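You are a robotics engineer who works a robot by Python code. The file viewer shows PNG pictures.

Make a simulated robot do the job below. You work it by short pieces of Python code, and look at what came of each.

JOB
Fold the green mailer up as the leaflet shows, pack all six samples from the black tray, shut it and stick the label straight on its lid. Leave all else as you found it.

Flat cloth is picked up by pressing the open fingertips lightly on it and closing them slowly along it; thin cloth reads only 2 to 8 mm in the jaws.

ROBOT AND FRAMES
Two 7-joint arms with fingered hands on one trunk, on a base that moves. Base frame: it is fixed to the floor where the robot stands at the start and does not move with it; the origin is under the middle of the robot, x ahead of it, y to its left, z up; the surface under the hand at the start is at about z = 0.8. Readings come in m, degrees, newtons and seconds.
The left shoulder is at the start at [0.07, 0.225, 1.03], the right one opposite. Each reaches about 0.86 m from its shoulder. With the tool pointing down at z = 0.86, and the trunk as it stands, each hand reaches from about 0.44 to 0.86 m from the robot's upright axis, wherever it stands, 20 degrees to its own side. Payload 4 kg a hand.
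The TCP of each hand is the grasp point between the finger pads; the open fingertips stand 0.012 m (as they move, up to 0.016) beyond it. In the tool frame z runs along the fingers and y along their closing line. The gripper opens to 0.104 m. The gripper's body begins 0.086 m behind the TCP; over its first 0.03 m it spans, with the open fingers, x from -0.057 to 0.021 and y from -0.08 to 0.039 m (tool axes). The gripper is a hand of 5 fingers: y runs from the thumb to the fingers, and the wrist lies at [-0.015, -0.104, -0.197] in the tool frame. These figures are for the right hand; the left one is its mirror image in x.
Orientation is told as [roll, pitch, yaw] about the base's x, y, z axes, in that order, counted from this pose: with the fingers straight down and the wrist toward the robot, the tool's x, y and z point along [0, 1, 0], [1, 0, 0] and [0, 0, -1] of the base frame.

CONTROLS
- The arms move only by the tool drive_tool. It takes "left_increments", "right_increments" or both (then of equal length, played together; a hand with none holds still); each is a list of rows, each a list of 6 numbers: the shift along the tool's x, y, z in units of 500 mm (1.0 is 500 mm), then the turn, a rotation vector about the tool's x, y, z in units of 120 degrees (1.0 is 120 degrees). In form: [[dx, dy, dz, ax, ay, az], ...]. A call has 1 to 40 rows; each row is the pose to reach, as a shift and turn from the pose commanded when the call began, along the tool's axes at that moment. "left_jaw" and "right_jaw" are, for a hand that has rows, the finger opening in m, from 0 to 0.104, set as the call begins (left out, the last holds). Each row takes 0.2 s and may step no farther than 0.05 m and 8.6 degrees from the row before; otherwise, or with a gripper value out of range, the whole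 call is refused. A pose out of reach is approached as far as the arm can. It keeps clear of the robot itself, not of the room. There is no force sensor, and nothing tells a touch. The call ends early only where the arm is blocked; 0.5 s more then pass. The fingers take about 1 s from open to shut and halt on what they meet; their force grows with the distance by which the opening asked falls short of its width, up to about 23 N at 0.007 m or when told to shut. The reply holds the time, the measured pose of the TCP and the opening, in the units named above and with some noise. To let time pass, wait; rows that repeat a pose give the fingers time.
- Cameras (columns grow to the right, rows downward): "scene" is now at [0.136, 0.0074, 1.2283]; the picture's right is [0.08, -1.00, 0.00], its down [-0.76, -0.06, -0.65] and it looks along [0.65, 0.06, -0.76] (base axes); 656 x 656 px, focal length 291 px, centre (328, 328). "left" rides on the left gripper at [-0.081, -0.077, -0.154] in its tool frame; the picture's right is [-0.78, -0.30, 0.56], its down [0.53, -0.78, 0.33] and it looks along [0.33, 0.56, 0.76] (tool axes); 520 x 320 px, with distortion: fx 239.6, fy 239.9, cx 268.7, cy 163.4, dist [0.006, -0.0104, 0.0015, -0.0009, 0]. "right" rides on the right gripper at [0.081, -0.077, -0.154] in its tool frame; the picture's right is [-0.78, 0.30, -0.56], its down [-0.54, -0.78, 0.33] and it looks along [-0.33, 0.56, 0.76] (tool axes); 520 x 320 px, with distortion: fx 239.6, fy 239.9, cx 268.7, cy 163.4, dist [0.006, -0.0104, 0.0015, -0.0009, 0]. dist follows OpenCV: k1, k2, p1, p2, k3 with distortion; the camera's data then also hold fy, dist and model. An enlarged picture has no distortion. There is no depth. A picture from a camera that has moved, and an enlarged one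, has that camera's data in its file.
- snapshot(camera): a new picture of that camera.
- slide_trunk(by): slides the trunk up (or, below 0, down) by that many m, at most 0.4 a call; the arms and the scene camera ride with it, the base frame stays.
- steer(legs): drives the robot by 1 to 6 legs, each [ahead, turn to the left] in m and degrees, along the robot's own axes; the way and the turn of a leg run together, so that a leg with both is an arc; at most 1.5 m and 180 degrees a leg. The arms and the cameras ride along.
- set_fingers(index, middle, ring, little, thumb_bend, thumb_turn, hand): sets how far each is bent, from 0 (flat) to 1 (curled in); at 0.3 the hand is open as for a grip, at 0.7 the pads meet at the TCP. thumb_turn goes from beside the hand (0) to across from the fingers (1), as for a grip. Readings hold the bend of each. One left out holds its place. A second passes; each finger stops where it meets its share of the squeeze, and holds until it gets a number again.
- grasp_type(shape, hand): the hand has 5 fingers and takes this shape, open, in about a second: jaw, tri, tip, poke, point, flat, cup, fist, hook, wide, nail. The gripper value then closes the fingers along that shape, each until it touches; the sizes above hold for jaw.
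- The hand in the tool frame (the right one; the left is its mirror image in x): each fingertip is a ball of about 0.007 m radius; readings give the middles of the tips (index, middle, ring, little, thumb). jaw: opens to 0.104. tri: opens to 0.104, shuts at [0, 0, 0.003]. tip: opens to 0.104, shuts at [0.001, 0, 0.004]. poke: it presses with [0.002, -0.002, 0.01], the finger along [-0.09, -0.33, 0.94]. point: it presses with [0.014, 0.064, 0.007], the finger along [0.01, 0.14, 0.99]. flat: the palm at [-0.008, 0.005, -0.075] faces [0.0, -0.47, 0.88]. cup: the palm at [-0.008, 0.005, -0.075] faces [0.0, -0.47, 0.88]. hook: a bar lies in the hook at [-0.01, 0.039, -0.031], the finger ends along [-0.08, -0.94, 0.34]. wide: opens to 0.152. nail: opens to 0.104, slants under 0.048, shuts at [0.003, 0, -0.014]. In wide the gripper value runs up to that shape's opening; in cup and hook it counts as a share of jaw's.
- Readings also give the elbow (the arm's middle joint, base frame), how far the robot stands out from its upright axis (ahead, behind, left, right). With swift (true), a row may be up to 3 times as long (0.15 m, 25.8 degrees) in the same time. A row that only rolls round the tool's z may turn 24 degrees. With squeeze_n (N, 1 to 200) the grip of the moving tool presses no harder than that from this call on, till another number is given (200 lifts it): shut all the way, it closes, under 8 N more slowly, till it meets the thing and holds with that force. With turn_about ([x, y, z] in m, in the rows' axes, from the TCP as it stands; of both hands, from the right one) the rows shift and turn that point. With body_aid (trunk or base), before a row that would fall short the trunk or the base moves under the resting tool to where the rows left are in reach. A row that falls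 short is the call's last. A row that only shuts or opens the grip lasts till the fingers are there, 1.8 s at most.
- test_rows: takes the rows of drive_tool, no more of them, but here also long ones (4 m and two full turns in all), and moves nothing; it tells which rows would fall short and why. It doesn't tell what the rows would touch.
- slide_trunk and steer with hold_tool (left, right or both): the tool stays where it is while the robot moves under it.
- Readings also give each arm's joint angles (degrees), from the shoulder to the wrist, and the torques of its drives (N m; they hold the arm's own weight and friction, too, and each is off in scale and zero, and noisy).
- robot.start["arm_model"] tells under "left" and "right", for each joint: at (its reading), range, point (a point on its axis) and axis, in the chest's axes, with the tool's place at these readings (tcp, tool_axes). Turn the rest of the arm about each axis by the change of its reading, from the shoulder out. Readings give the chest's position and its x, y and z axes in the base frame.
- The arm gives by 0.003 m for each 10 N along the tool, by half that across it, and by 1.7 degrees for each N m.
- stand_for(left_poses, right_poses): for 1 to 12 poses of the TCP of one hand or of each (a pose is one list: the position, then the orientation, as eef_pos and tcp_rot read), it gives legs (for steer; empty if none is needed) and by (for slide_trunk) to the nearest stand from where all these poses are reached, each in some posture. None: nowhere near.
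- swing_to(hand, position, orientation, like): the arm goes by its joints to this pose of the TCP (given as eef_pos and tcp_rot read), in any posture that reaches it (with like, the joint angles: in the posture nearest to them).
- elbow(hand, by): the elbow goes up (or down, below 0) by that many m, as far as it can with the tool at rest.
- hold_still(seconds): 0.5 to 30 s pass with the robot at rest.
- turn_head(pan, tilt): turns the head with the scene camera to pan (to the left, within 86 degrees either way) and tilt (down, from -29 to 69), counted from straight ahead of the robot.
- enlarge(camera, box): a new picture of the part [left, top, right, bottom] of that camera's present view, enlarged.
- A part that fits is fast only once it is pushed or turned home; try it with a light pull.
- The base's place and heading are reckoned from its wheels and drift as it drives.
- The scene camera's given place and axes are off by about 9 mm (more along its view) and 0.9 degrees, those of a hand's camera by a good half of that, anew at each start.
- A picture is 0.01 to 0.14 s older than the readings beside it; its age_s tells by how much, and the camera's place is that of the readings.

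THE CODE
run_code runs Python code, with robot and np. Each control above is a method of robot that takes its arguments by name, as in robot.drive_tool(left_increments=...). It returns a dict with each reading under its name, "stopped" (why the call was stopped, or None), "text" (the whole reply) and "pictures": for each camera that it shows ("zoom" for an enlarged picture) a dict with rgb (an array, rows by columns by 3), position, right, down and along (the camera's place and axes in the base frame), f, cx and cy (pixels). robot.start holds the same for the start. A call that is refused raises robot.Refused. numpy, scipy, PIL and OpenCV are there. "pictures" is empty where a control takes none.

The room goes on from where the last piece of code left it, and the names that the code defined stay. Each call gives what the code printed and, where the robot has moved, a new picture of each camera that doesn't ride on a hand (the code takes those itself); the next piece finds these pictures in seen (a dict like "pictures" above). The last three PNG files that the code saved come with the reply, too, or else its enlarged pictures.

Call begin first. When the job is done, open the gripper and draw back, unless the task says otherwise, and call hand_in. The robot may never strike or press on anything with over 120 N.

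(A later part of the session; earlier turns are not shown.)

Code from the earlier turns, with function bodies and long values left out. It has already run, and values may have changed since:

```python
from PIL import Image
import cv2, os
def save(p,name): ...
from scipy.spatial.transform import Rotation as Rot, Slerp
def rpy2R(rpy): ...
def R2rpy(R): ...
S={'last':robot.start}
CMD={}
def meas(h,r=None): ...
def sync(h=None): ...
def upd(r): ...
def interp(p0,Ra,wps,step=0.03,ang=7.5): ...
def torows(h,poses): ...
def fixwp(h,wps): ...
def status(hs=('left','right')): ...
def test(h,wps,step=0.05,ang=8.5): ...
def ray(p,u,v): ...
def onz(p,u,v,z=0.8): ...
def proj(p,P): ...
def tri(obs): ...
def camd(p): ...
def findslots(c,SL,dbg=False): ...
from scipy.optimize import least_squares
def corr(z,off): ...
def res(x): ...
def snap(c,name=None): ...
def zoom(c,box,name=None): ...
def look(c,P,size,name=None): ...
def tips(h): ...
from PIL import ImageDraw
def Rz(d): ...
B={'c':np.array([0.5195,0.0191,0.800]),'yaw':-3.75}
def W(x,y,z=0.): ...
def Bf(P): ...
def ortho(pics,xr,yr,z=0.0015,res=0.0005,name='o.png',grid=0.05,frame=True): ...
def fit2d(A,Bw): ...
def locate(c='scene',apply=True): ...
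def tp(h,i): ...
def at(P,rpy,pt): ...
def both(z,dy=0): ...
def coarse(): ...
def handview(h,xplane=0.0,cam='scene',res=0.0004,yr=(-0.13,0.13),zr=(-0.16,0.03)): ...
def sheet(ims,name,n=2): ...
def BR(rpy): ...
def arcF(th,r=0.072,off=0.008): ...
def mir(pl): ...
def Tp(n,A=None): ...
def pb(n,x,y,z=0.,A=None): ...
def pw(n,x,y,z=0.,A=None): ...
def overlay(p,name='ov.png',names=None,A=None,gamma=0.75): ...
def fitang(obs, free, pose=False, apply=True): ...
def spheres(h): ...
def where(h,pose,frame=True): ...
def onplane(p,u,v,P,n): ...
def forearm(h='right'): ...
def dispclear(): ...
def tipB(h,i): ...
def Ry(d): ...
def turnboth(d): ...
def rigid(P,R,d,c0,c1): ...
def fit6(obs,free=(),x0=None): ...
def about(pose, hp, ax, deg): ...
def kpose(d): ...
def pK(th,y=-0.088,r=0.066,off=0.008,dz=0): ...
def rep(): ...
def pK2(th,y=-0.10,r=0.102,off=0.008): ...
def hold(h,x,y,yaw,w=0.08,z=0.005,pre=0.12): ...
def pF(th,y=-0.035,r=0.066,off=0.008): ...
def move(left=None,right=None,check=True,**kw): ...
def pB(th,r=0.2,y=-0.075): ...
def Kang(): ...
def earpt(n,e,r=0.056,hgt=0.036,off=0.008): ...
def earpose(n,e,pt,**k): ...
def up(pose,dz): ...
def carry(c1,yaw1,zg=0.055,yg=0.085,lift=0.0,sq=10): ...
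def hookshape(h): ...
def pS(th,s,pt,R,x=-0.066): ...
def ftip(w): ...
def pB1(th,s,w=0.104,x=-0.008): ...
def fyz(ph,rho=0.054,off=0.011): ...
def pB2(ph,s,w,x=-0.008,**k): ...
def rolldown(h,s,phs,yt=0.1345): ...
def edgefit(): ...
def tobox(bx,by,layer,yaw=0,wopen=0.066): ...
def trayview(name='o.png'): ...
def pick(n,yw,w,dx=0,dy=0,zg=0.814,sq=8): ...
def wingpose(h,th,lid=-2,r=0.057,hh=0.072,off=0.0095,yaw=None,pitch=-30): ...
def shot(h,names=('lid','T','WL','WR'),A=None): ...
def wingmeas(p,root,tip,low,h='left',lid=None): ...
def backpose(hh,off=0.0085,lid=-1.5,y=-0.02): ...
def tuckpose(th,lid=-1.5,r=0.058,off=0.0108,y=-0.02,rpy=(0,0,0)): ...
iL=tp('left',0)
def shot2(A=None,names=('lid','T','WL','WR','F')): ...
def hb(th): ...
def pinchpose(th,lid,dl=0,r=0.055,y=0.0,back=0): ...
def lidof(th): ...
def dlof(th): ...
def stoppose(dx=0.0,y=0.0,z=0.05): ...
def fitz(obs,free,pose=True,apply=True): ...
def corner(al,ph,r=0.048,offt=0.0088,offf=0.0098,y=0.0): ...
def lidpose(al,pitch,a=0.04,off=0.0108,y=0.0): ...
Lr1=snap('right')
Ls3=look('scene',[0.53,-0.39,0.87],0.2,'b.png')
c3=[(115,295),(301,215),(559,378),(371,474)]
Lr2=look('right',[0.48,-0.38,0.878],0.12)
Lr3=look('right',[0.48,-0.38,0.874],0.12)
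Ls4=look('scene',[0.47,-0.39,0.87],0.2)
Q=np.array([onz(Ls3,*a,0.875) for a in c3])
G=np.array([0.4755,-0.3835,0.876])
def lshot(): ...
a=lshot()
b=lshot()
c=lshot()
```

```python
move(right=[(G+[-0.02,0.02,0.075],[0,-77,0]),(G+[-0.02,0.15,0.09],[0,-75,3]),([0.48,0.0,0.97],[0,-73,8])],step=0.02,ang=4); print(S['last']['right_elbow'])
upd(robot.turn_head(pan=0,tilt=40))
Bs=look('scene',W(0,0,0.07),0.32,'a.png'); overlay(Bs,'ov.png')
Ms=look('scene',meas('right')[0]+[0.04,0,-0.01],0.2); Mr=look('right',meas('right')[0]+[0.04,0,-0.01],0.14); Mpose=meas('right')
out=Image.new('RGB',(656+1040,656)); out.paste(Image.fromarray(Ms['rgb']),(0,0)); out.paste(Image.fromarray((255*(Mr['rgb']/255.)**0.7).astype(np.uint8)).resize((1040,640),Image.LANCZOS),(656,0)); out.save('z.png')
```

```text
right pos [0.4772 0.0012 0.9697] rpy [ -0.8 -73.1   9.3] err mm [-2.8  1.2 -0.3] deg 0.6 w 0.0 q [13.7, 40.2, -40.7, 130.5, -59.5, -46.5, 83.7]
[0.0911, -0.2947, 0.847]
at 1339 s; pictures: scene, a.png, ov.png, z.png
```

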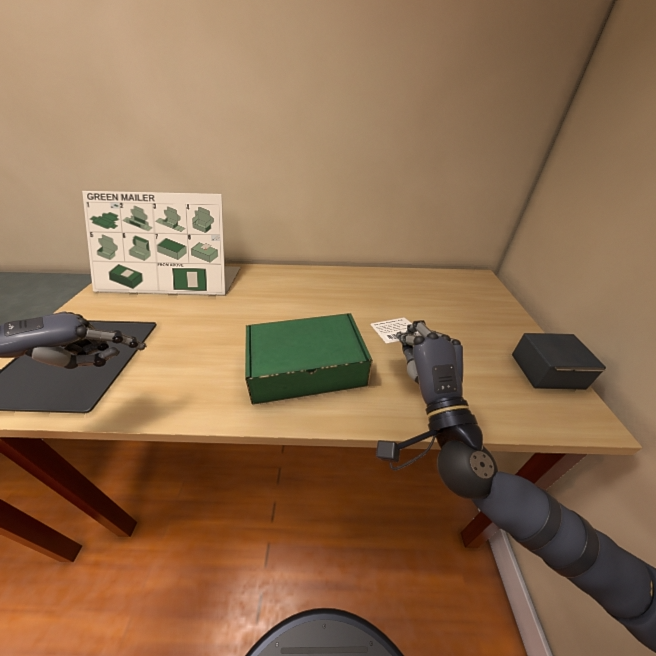

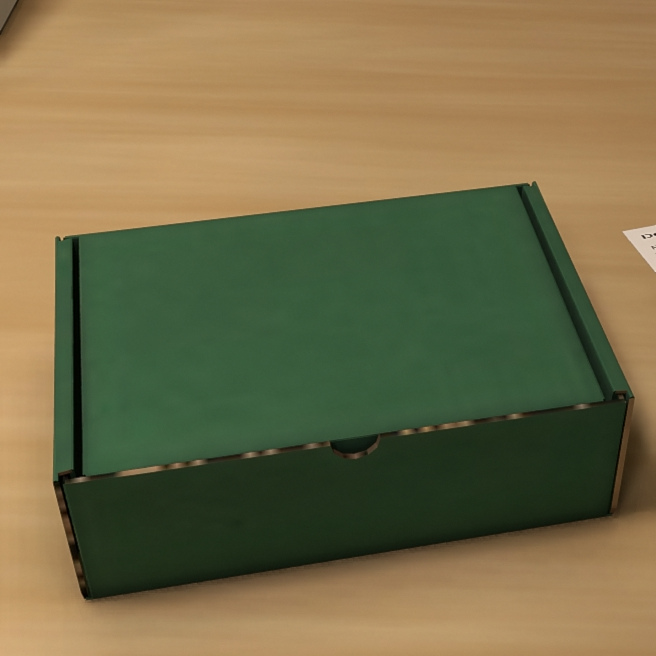

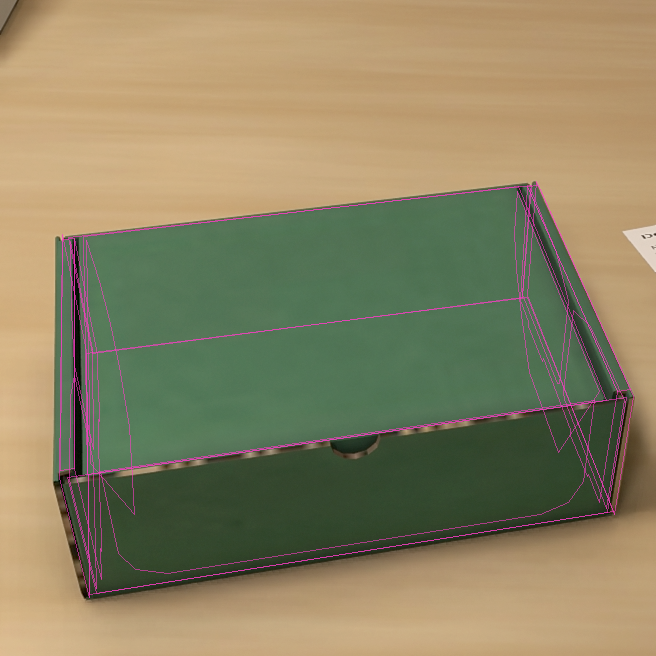

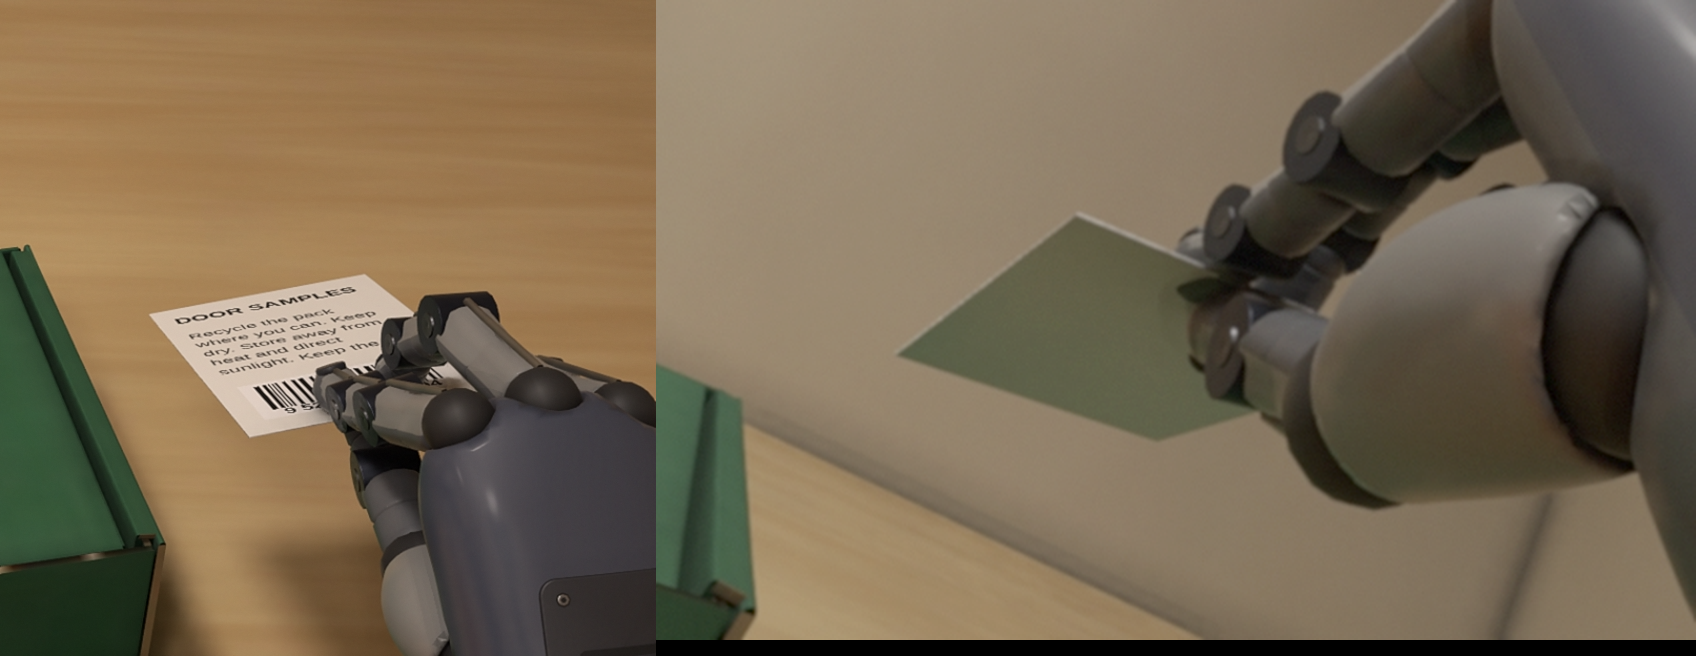

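```python
for a,b in (((149,314),(897,354)),((365,274),(1157,441)),((249,437),(1077,212))):
    X,e=tri([(Ms,*a),(Mr,(b[0]-656)/2,b[1]/2)]); print(X,e,Mpose[1].T@(X-Mpose[0]))
upd(robot.turn_head(pan=25,tilt=28))
ps=snap('scene','s.png')
F1=look('scene',[0.80,0.56,0.84],0.17,'a.png'); F2=look('scene',[0.82,0.66,0.90],0.40,'b.png')
```

```text
[0.5687 0.0484 0.9247] [0.4, 0.4] [ 0.0333 -0.0147  0.1063]
[ 0.5816 -0.0253  0.9336] [1.1, 1.1] [-0.0415 -0.0059  0.1054]
[0.4639 0.0363 0.9643] [1.0, 1.0] [ 0.0367 -0.0074 -0.0061]
at 1341 s; pictures: scene, s.png, a.png, b.png
```

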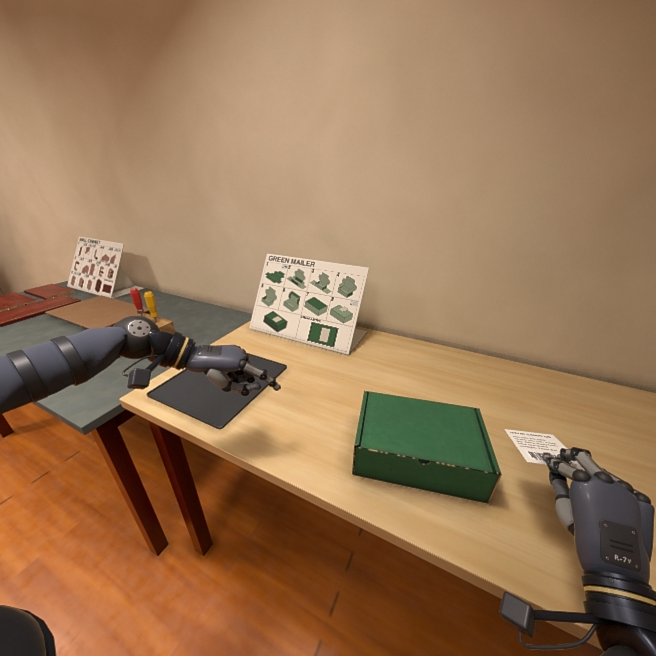

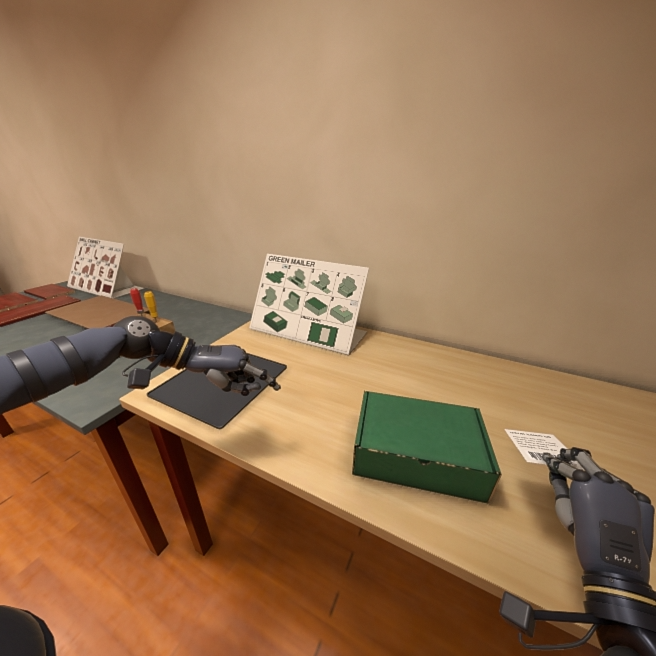

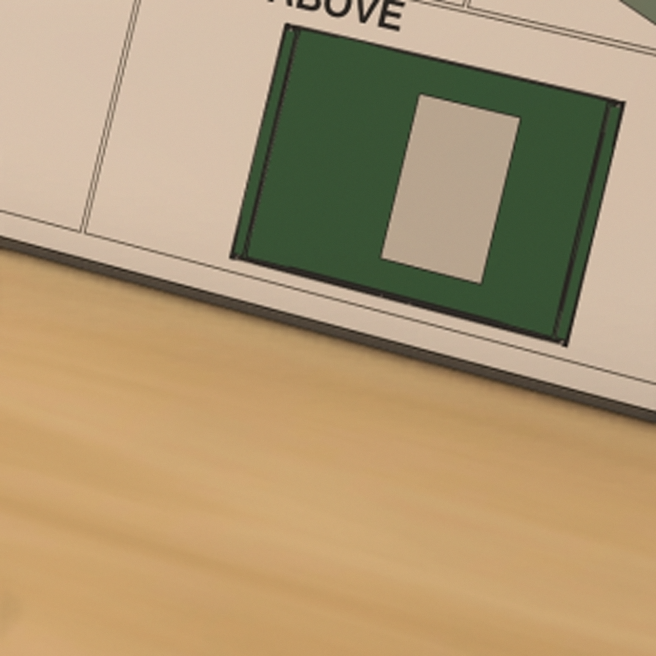

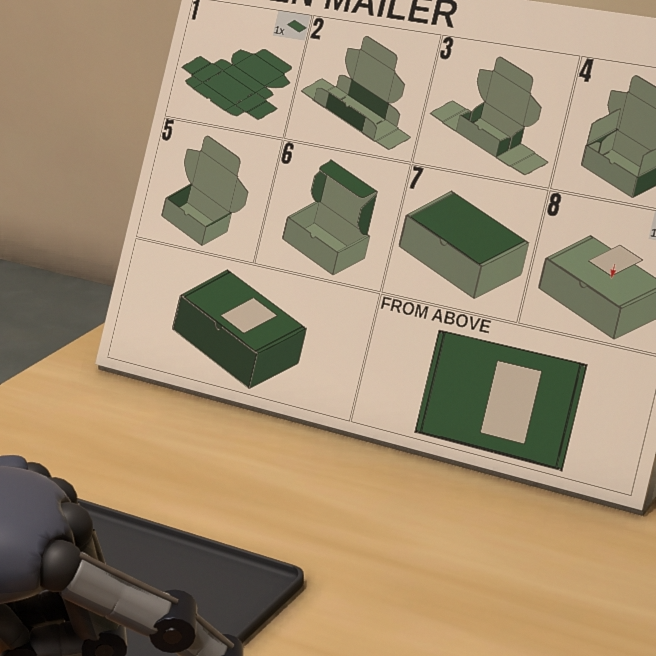

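```python
src=np.float32([(286,23),(626,101),(568,346),(230,258)]); dst=np.float32([(0.0838,0.129),(0.0838,-0.129),(-0.0838,-0.129),(-0.0838,0.129)])
Hm=cv2.getPerspectiveTransform(src,dst)
Q=cv2.perspectiveTransform(np.float32([[(419,94),(520,118),(482,283),(381,257),(396,300)]]),Hm)[0]; print(Q,Q[:4].mean(0))
ps_=snap('scene'); F3=zoom('scene',[302,314,344,352])
a=np.array([proj(F3,F1['position']+ray(F1,*s)[1])[0] for s in src],np.float32)
H2=cv2.getPerspectiveTransform(a,np.float32([(100,100),(100+774,100),(100+774,100+503),(100,100+503)]))
im=Image.fromarray(cv2.warpPerspective(F3['rgb'],H2,(974,703))); d=ImageDraw.Draw(im); d.line([(487,0),(487,703)],fill=(255,0,0)); d.line([(0,351.5),(974,351.5)],fill=(255,0,0)); im.save('a.png')
```

```text
[[ 0.0569  0.0186]
 [ 0.0567 -0.0578]
 [-0.0574 -0.0586]
 [-0.0572  0.018 ]
 [-0.083  -0.0002]] [-0.0003 -0.0199]
at 1341 s; pictures: a.png
```

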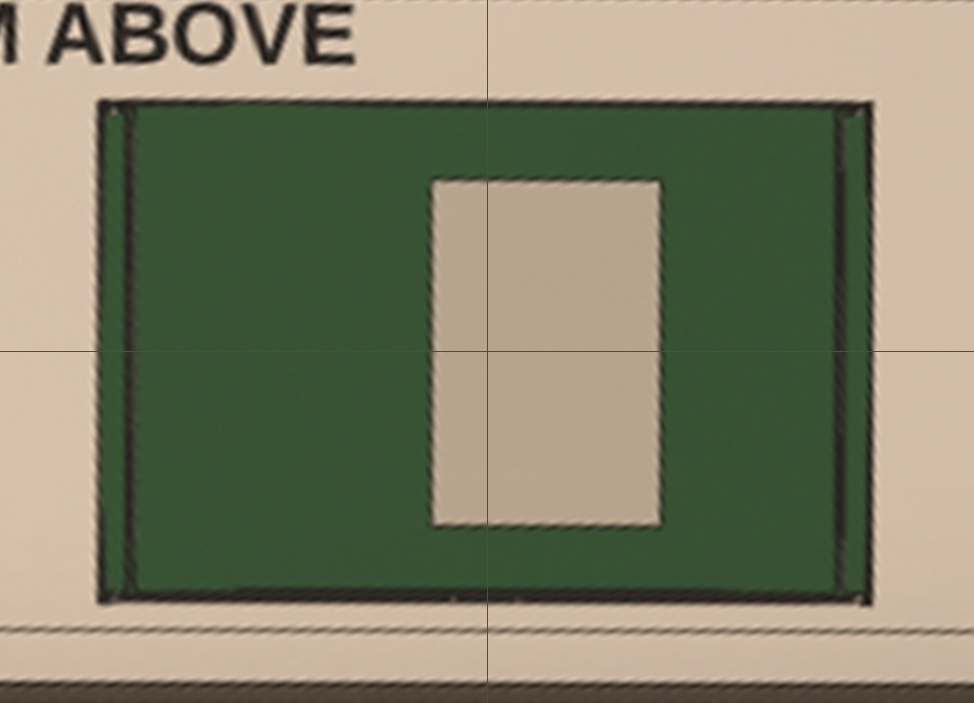

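```python
LL,LW=0.1140,0.0757
LCOR={'FL':(LL/2,LW/2,0),'FR':(LL/2,-LW/2,0),'NR':(-LL/2,-LW/2,0),'NL':(-LL/2,LW/2,0)}
def fitlabel(obs,x0=None):
    # obs: (pic, handpose, corner, uv); returns label pose in the tool frame
    if x0 is None: x0=np.r_[-0.002,-0.006,0.05,Rot.from_matrix(np.array([[0,0,1],[1,0,0],[0,1,0]]).T).as_rotvec()]
    def f(x):
        Rl=Rot.from_rotvec(x[3:]).as_matrix(); e=[]
        for p,(pp,RR),c,uv in obs:
            X=pp+RR@(x[:3]+Rl@np.array(LCOR[c])); e+=list((proj(p,X)[0]-uv)/p['f']*np.dot(X-p['position'],p['along'])*1000)
        return np.array(e)
    s=least_squares(f,x0); print('res',np.round(s.fun,1)); Rl=Rot.from_rotvec(s.x[3:]).as_matrix(); print(s.x[:3],Rl.round(3).T.tolist()); return s.x[:3],Rl
obsL=[(Ms,Mpose,'FL',(149,314)),(Ms,Mpose,'FR',(365,274)),(Ms,Mpose,'NL',(249,437)),(Mr,Mpose,'FL',(120.5,177)),(Mr,Mpose,'FR',(250.5,220.5)),(Mr,Mpose,'NL',(210.5,106))]
LT=fitlabel(obsL)
ZF=0.0842
def labelpose(beta,dz=0,dx=0,dy=0):
    Rl=Rz(B['yaw'])@Rot.from_euler('y',beta,degrees=True).as_matrix()
    c=W(LL/2+dx,-0.020+dy,ZF+dz)-Rl@np.array([LL/2,0,0]); R=Rl@LT[1].T
    return (c-R@LT[0],R)
upd(robot.turn_head(pan=0,tilt=40))
hp=labelpose(18,0.02); print(hp[0],test('right',[(hp[0]+[0,0,0.03],hp[1]),hp,labelpose(18)])[:100])
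def pinpose(x,y,z): return at(W(x,y,z),BR([0,-8,-85]),iL)
print(test('left',[pinpose(0.02,0.16,0.17),pinpose(0.049,-0.02,0.095)])[:100])
move(right=[(hp[0]+[0,0,0.03],hp[1]),hp],step=0.02,ang=4)
move(left=[pinpose(0.06,0.12,0.15)])
Hs=look('scene',W(0,-0.02,0.1),0.2); Hr=look('right',W(0,-0.02,0.11),0.14); Hl=look('left',W(0,-0.02,0.1),0.16); Hpose=meas('right')
save(Hs,'a.png'); sheet([Image.fromarray((255*(i['rgb']/255.)**0.7).astype(np.uint8)).resize((1040,640),Image.LANCZOS) for i in (Hr,Hl)],'z.png',1)
```

```text
res [-0.7 -0.2 -0.9 -0.2 -1.   0.2  0.1  0.3  1.2  0.5  1.1  0.2]
[-0.0025 -0.0066  0.0495] [[-0.03, -0.065, 0.997], [0.993, -0.118, 0.022], [0.116, 0.991, 0.068]]
[0.517  0.1585 0.9405] every row is in reach
right fingertips at the last pose, as now bent (base frame): [[0.518, 0.167, 0
every row is in reach
left fingertips at the last pose, as now bent (base frame): [[0.608, 0.178, 0.
right pos [0.5152 0.1576 0.9399] rpy [ 25.9 -74.6 -13.2] err mm [-1.8 -0.9 -0.6] deg 0.4 w 0.0 q [22.4, 13.3, -53.2, 107.8, -76.7, -47.7, 91.7]
left pos [0.5834 0.381  0.9437] rpy [ -0.3  -7.8 -73. ] err mm [-1.2  1.   1.9] deg 0.4 w 0.0961 q [81.2, 41.3, -65.4, 59.8, 112.5, -78.4, -58.1]
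at 1347 s; pictures: scene, a.png, z.png
```

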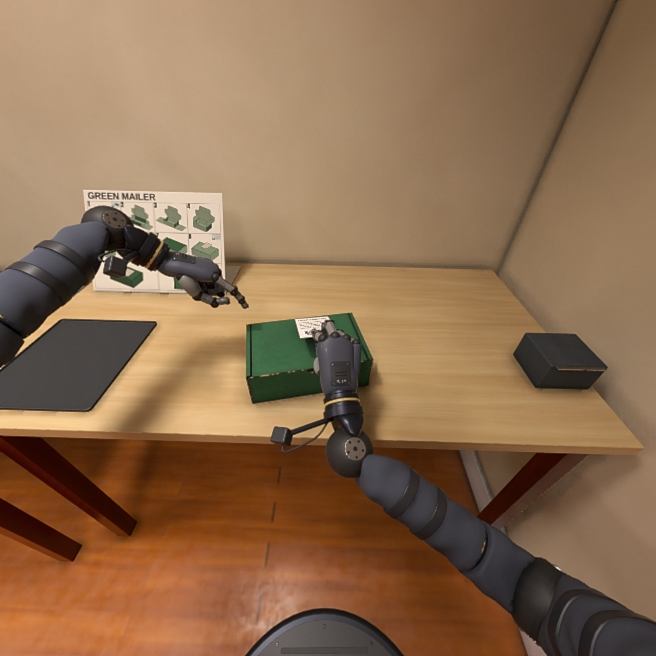

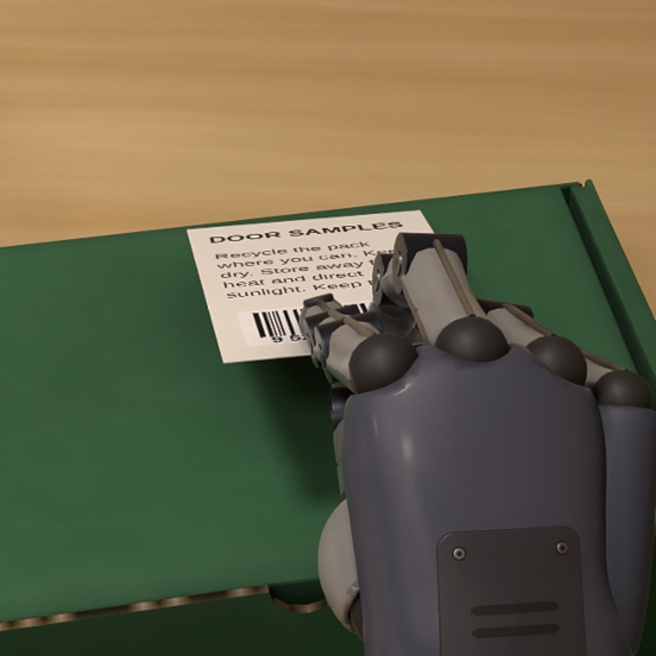

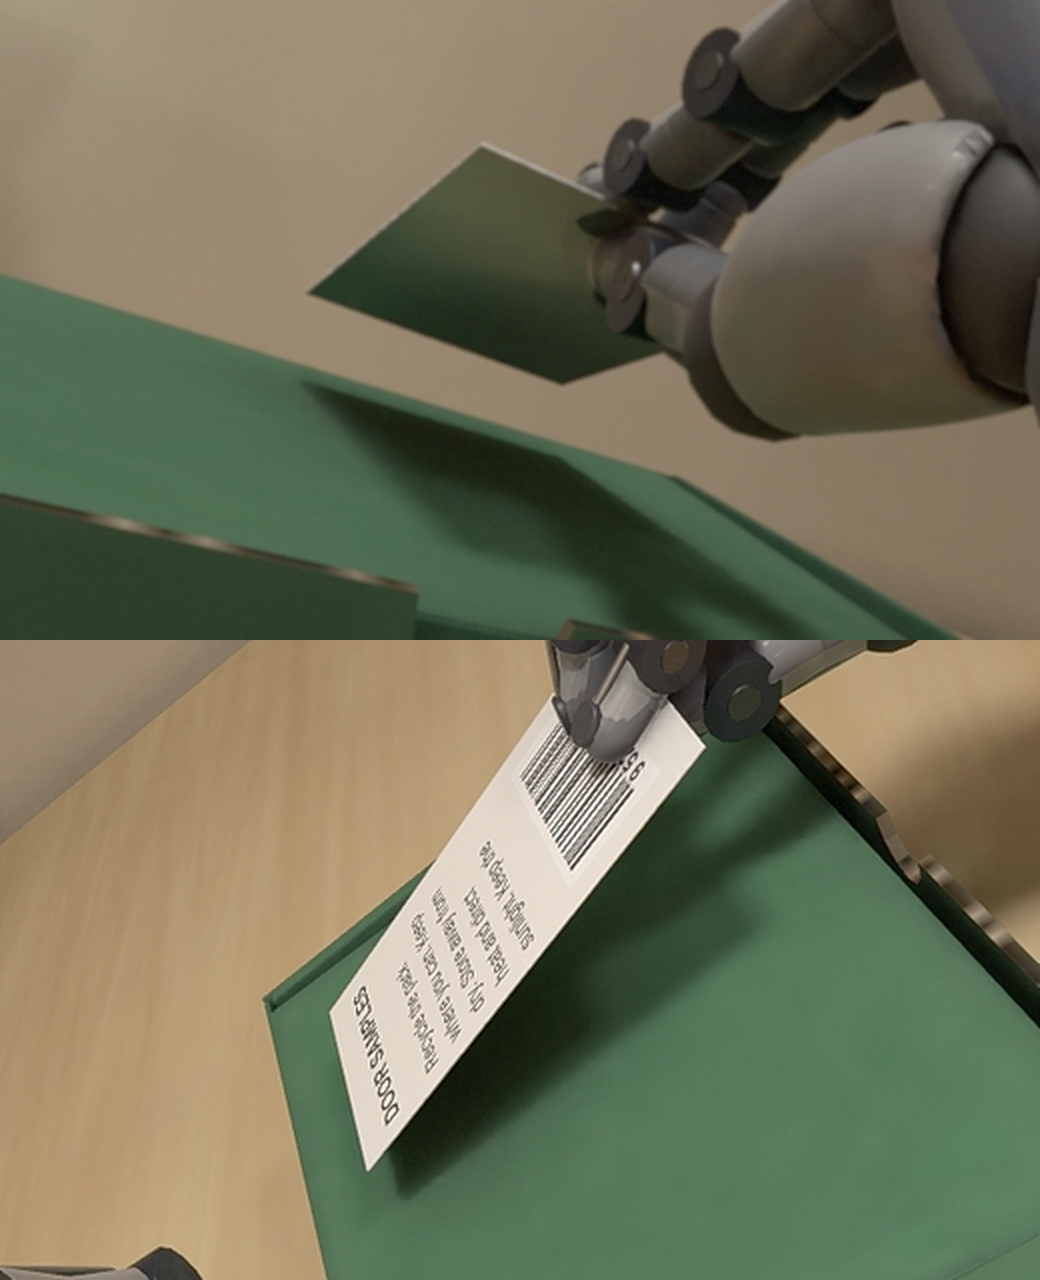

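```python
obsL=[(Hs,Hpose,'FL',(187,230)),(Hs,Hpose,'FR',(420,210)),(Hs,Hpose,'NL',(223,362)),(Hr,Hpose,'FL',(153.5,146.5)),(Hr,Hpose,'FR',(281.5,192.5)),(Hr,Hpose,'NL',(241,72)),(Hl,Hpose,'FL',(184.5,265.5)),(Hl,Hpose,'FR',(164.5,187)),(Hl,Hpose,'NL',(352.5,53))]
LT2=fitlabel(obsL)
for c in LCOR: print(c,Bf(Hpose[0]+Hpose[1]@(LT2[0]+LT2[1]@np.array(LCOR[c]))).round(4))
for uv in ((56,237),(537,182),(54,483),(634,398)): print(Bf(onz(Bs,*uv,0.8+0.083)).round(4))
print(Bf(onz(Hs,589,179,0.883)).round(4),Bf(onz(Hl,131.5,179.5,0.883)).round(4),tri([(Hs,589,179),(Hl,131.5,179.5)]))
Hl2=look('left',W(0,0.02,0.085),0.26); im=Image.fromarray((255*(Hl2['rgb']/255.)**0.7).astype(np.uint8)).resize((1040,640),Image.LANCZOS); d=ImageDraw.Draw(im)
for x in (-0.0828,0.0828):
    for y in (-0.129,0.129):
        u,v=proj(Hl2,W(x,y,0.083))[0]*2; d.ellipse([u-4,v-4,u+4,v+4],outline=(255,0,0))
im.save('l.png')
```

```text
res [-0.7  0.3 -0.9  0.3 -0.8  0.7 -0.1  0.6  1.   0.9  1.  -0.2 -1.2  0.2 -0.9 -0.4  0.  -0.3]
[-0.002  -0.0081  0.0491] [[-0.042, -0.083, 0.996], [0.995, -0.09, 0.035], [0.087, 0.992, 0.086]]
FL [0.0546 0.0179 0.1028]
FR [ 0.0535 -0.0578  0.1013]
NR [-0.0544 -0.057   0.1382]
NL [-0.0533  0.0187  0.1396]
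[0.0828 0.1293 0.083 ]
[ 0.0831 -0.1265  0.083 ]
[-0.0842  0.1286  0.083 ]
[-0.0831 -0.1264  0.083 ]
[ 0.0842 -0.1254  0.083 ] [ 0.0813 -0.1234  0.083 ] (array([0.6619, 0.0817, 0.8833]), [1.0, 1.0])
at 1347 s; pictures: l.png
```

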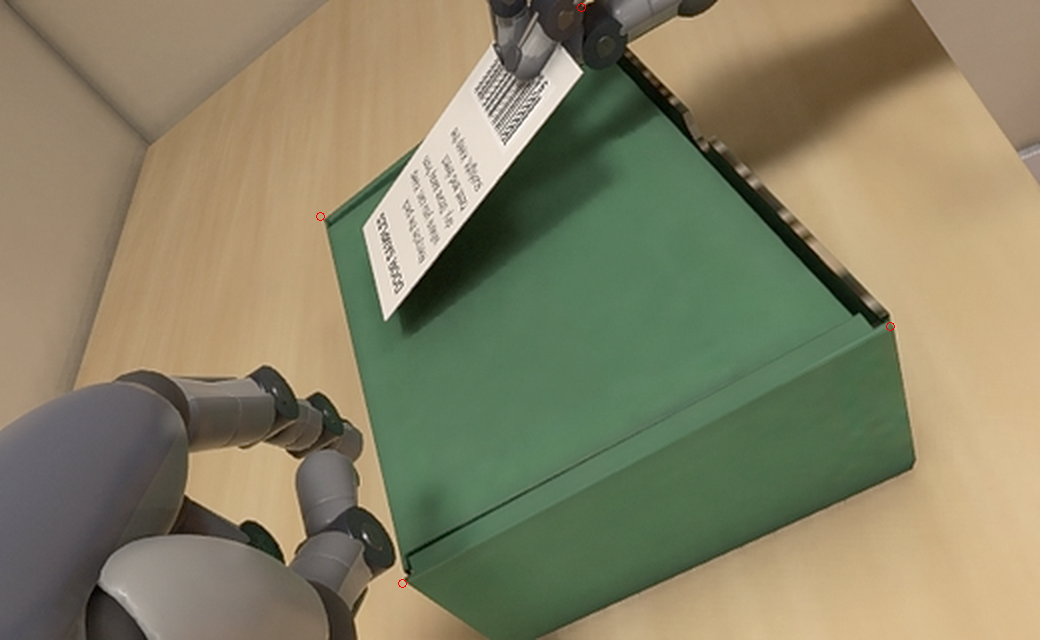

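```python
B['c']=W(0,0.0012,0); B['yaw']=12.18; LT=LT2
def lab_now():
    pp,RR=meas('right'); return np.array([Bf(pp+RR@(LT[0]+LT[1]@np.array(LCOR[c]))) for c in ('FL','FR','NR','NL')])
move(right=[labelpose(17,0.006)],step=0.004,ang=2); print(lab_now().round(4))
move(right=[labelpose(17,0.003)],step=0.002,ang=2); print(lab_now().round(4))
Hs=look('scene',W(0,-0.02,0.09),0.2); Hr=look('right',W(0,-0.02,0.10),0.14); Hl=look('left',W(0,-0.02,0.09),0.16); Hpose=meas('right')
def marks(i,k=1):
    im=Image.fromarray((255*(i['rgb']/255.)**0.7).astype(np.uint8)); im=im.resize((im.width*k,im.height*k),Image.LANCZOS); d=ImageDraw.Draw(im)
    P=[tuple(proj(i,W(x,y-0.02,ZF-(0.057-x)*0.026))[0]*k) for x,y,_ in LCOR.values()]; d.line(P+P[:1],fill=(255,0,0)); return im
marks(Hs).save('a.png'); sheet([marks(Hr,2),marks(Hl,2)],'z.png',1)
```

```text
right pos [0.5163 0.157  0.9233] rpy [ 24.2 -77.  -10.6] err mm [-0.5 -1.4 -1.9] deg 0.3 w 0.0 q [22.2, 14.6, -54.5, 105.0, -83.0, -46.9, 98.3]
[[ 0.0563  0.0164  0.0885]
 [ 0.0563 -0.0593  0.0888]
 [-0.0528 -0.0592  0.1217]
 [-0.0528  0.0165  0.1215]]
right pos [0.5149 0.1576 0.9212] rpy [ 24.4 -76.9 -10.7] err mm [-1.9 -0.8 -1. ] deg 0.2 w 0.0 q [22.1, 14.7, -54.6, 104.8, -83.4, -47.0, 98.8]
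[[ 0.055   0.0175  0.0863]
 [ 0.0551 -0.0582  0.0865]
 [-0.054  -0.0583  0.1196]
 [-0.0541  0.0174  0.1194]]
at 1349 s; pictures: scene, a.png, z.png
```

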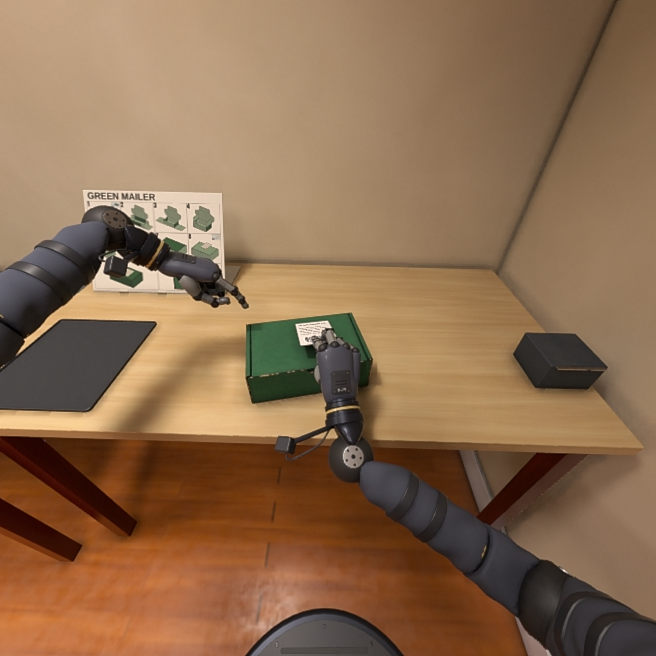

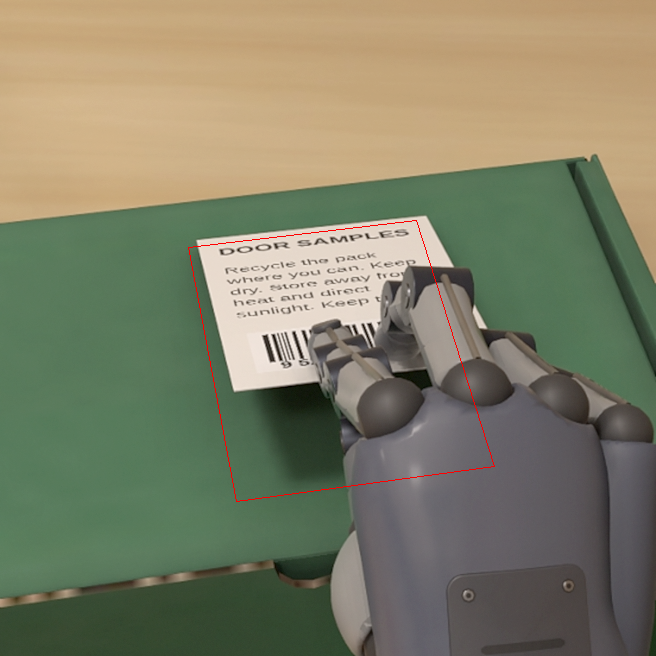

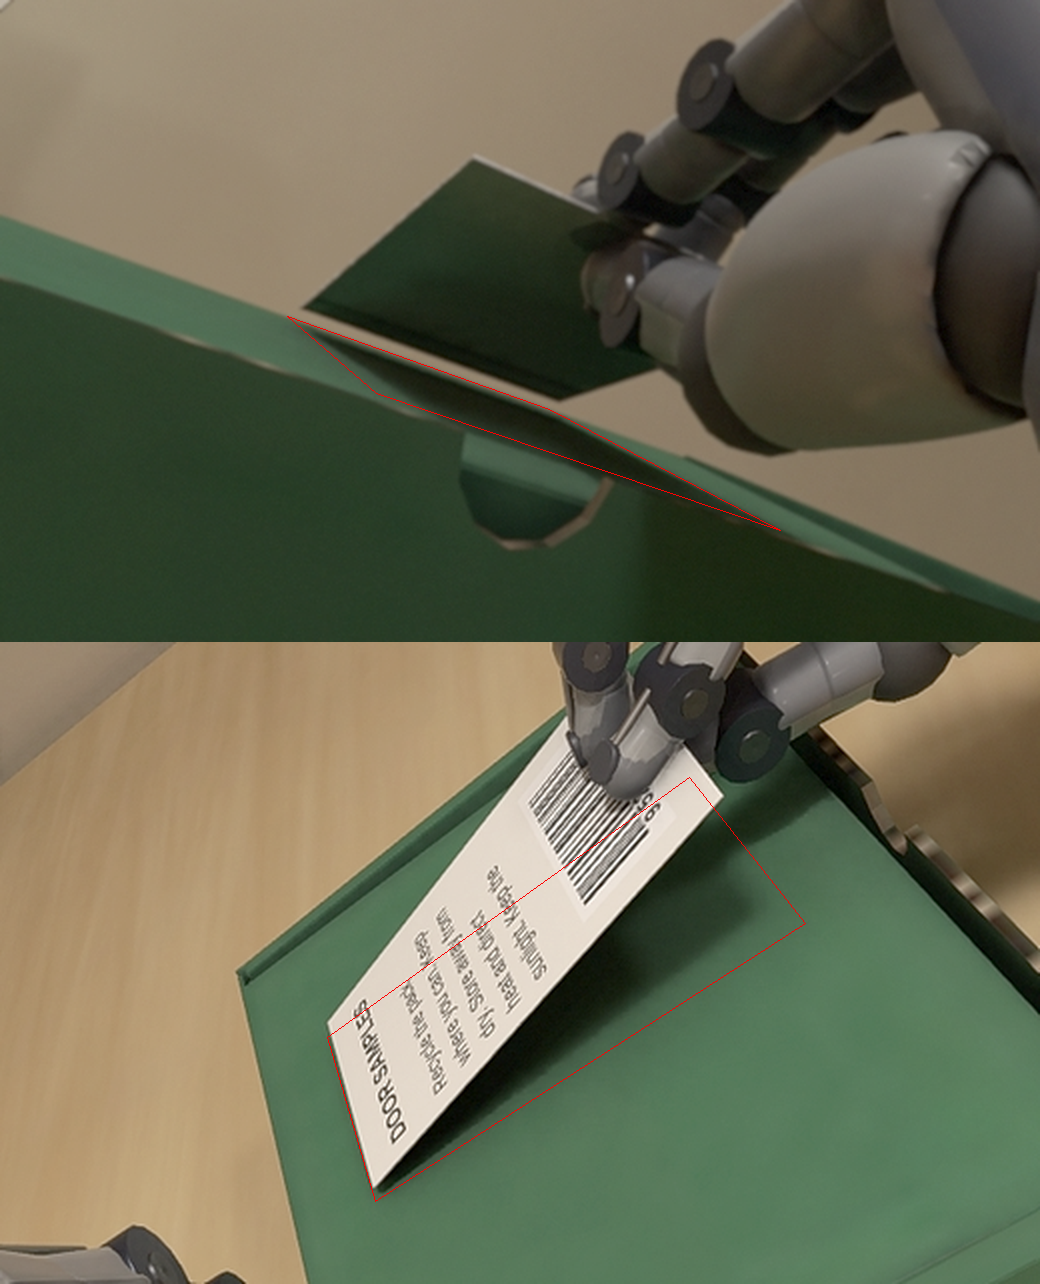

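```python
move(right=[labelpose(17,0.002,0.001,0.0015)],step=0.002,ang=2,quiet=True)
move(right=[labelpose(17,-0.0015,0.001,0.0015)],step=0.001,ang=2); print(lab_now().round(4))
Hr=look('right',W(0,-0.02,0.10),0.14); Hl=look('left',W(0,-0.02,0.09),0.16); Hs=look('scene',W(0,-0.02,0.09),0.2)
marks(Hs).save('a.png'); sheet([marks(Hr,2),marks(Hl,2)],'z.png',1)
iL=tp('left',0)
move(left=[pinpose(0.052,-0.02,0.125)],step=0.02,quiet=True); move(left=[pinpose(0.050,-0.02,0.102)],step=0.006); print(tipB('left',0),tipB('left',4))
marks(look('scene',W(0,-0.02,0.09),0.2)).save('b.png')
```

```text
right pos [0.5169 0.1597 0.9181] rpy [ 24.3 -77.  -10.7] err mm [-0.6 -0.4  0.4] deg 0.3 w 0.0 q [22.1, 14.4, -54.8, 103.9, -84.3, -47.1, 99.8]
[[ 0.0575  0.0189  0.0833]
 [ 0.0575 -0.0568  0.0836]
 [-0.0517 -0.0566  0.1165]
 [-0.0516  0.0191  0.1163]]
left pos [0.604  0.2425 0.8918] rpy [ -0.3  -7.7 -73. ] err mm [ 0.5  1.7 -1.8] deg 0.5 w 0.0961 q [78.6, 27.9, -70.0, 60.2, 106.6, -66.1, -49.3]
[ 0.0507 -0.0185  0.1   ] [0.0443 0.015  0.1232]
at 1354 s; pictures: scene, a.png, z.png, b.png
```

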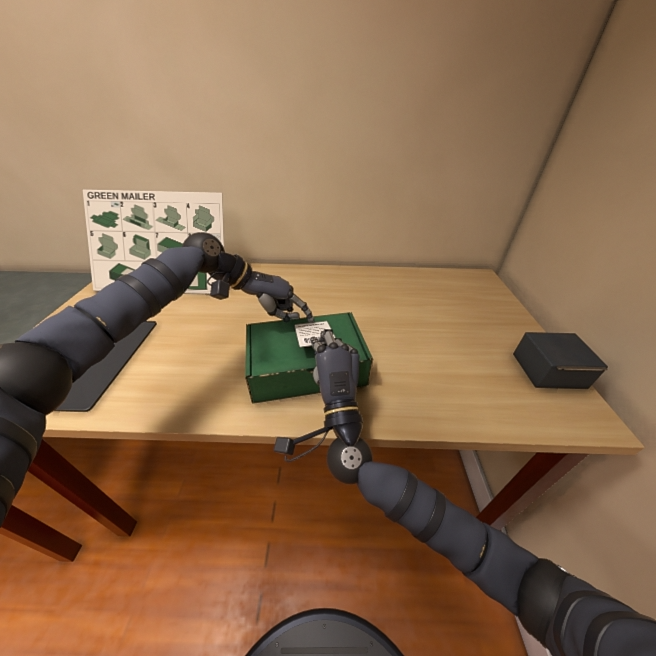

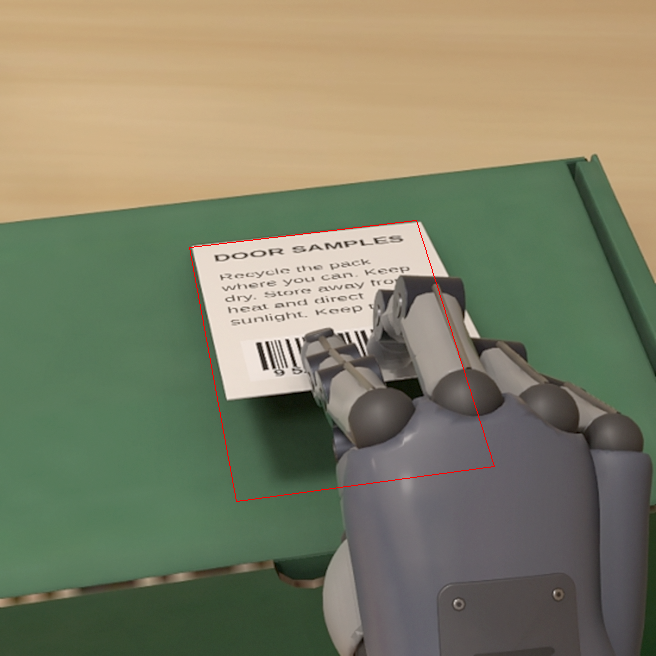

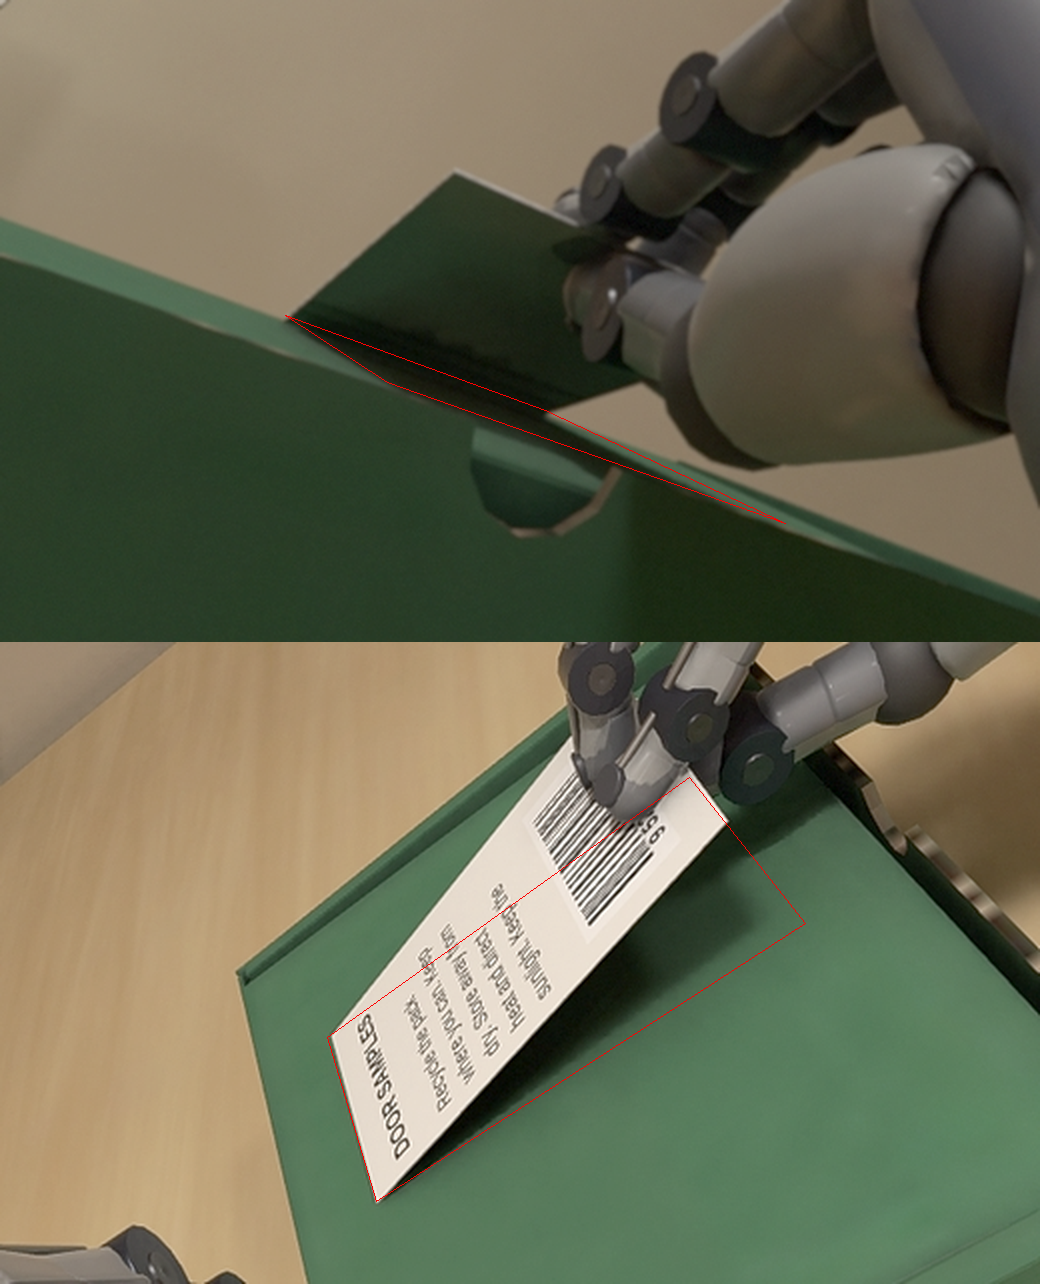

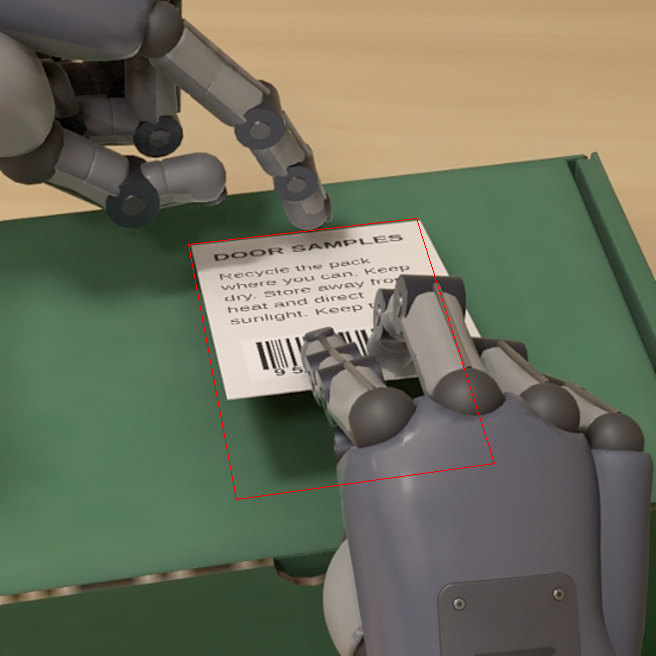

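```python
X,e=tri([(Hr,304,155),(Hl,757/2,(765-642)/2)]); print('IP',Bf(X),e,tipB('right',4))
for z in (0.097,0.094,0.0915):
    move(left=[pinpose(0.050,-0.0215,z)],step=0.002,quiet=True); print(z,tipB('left',0),S['last']['left_joint torques'])
a=marks(look('scene',W(0,-0.02,0.09),0.2))
print(S['last']['right_bend'])
upd(robot.set_fingers(index=0.5,middle=0.5,hand='right')); print(S['last']['right_bend'],S['last']['right_fingertips'])
b=marks(look('scene',W(0,-0.02,0.09),0.2)); sheet([a,b],'a.png')
sheet([marks(look('right',W(0,-0.02,0.10),0.14),2),marks(look('left',W(0,-0.02,0.09),0.16),2)],'z.png',1)
```

```text
IP [-0.0645 -0.009   0.1029] [0.9, 0.9] [-0.0439 -0.019   0.1098]
0.097 [ 0.0498 -0.0202  0.0983] [19.44, -0.1, 5.12, 1.74, 0.48, 0.67, 0.09]
0.094 [ 0.0496 -0.0219  0.0923] [19.27, -0.5, 5.53, 1.97, 0.53, 0.65, 0.02]
0.0915 [ 0.0492 -0.023   0.0926] [18.61, 0.02, 4.44, 1.83, 0.51, 0.33, -0.02]
[0.7, 0.71, 1.0, 1.0, 0.7, 1.0]
[0.65, 0.61, 1.0, 1.0, 0.69, 1.0] [[0.0061, 0.007, 0.0054], [-0.0122, 0.0189, 0.0035], [-0.0252, -0.0034, -0.0662], [-0.0359, -0.006, -0.0709], [-0.0012, -0.0075, 0.0035]]
at 1358 s; pictures: scene, a.png, z.png
```

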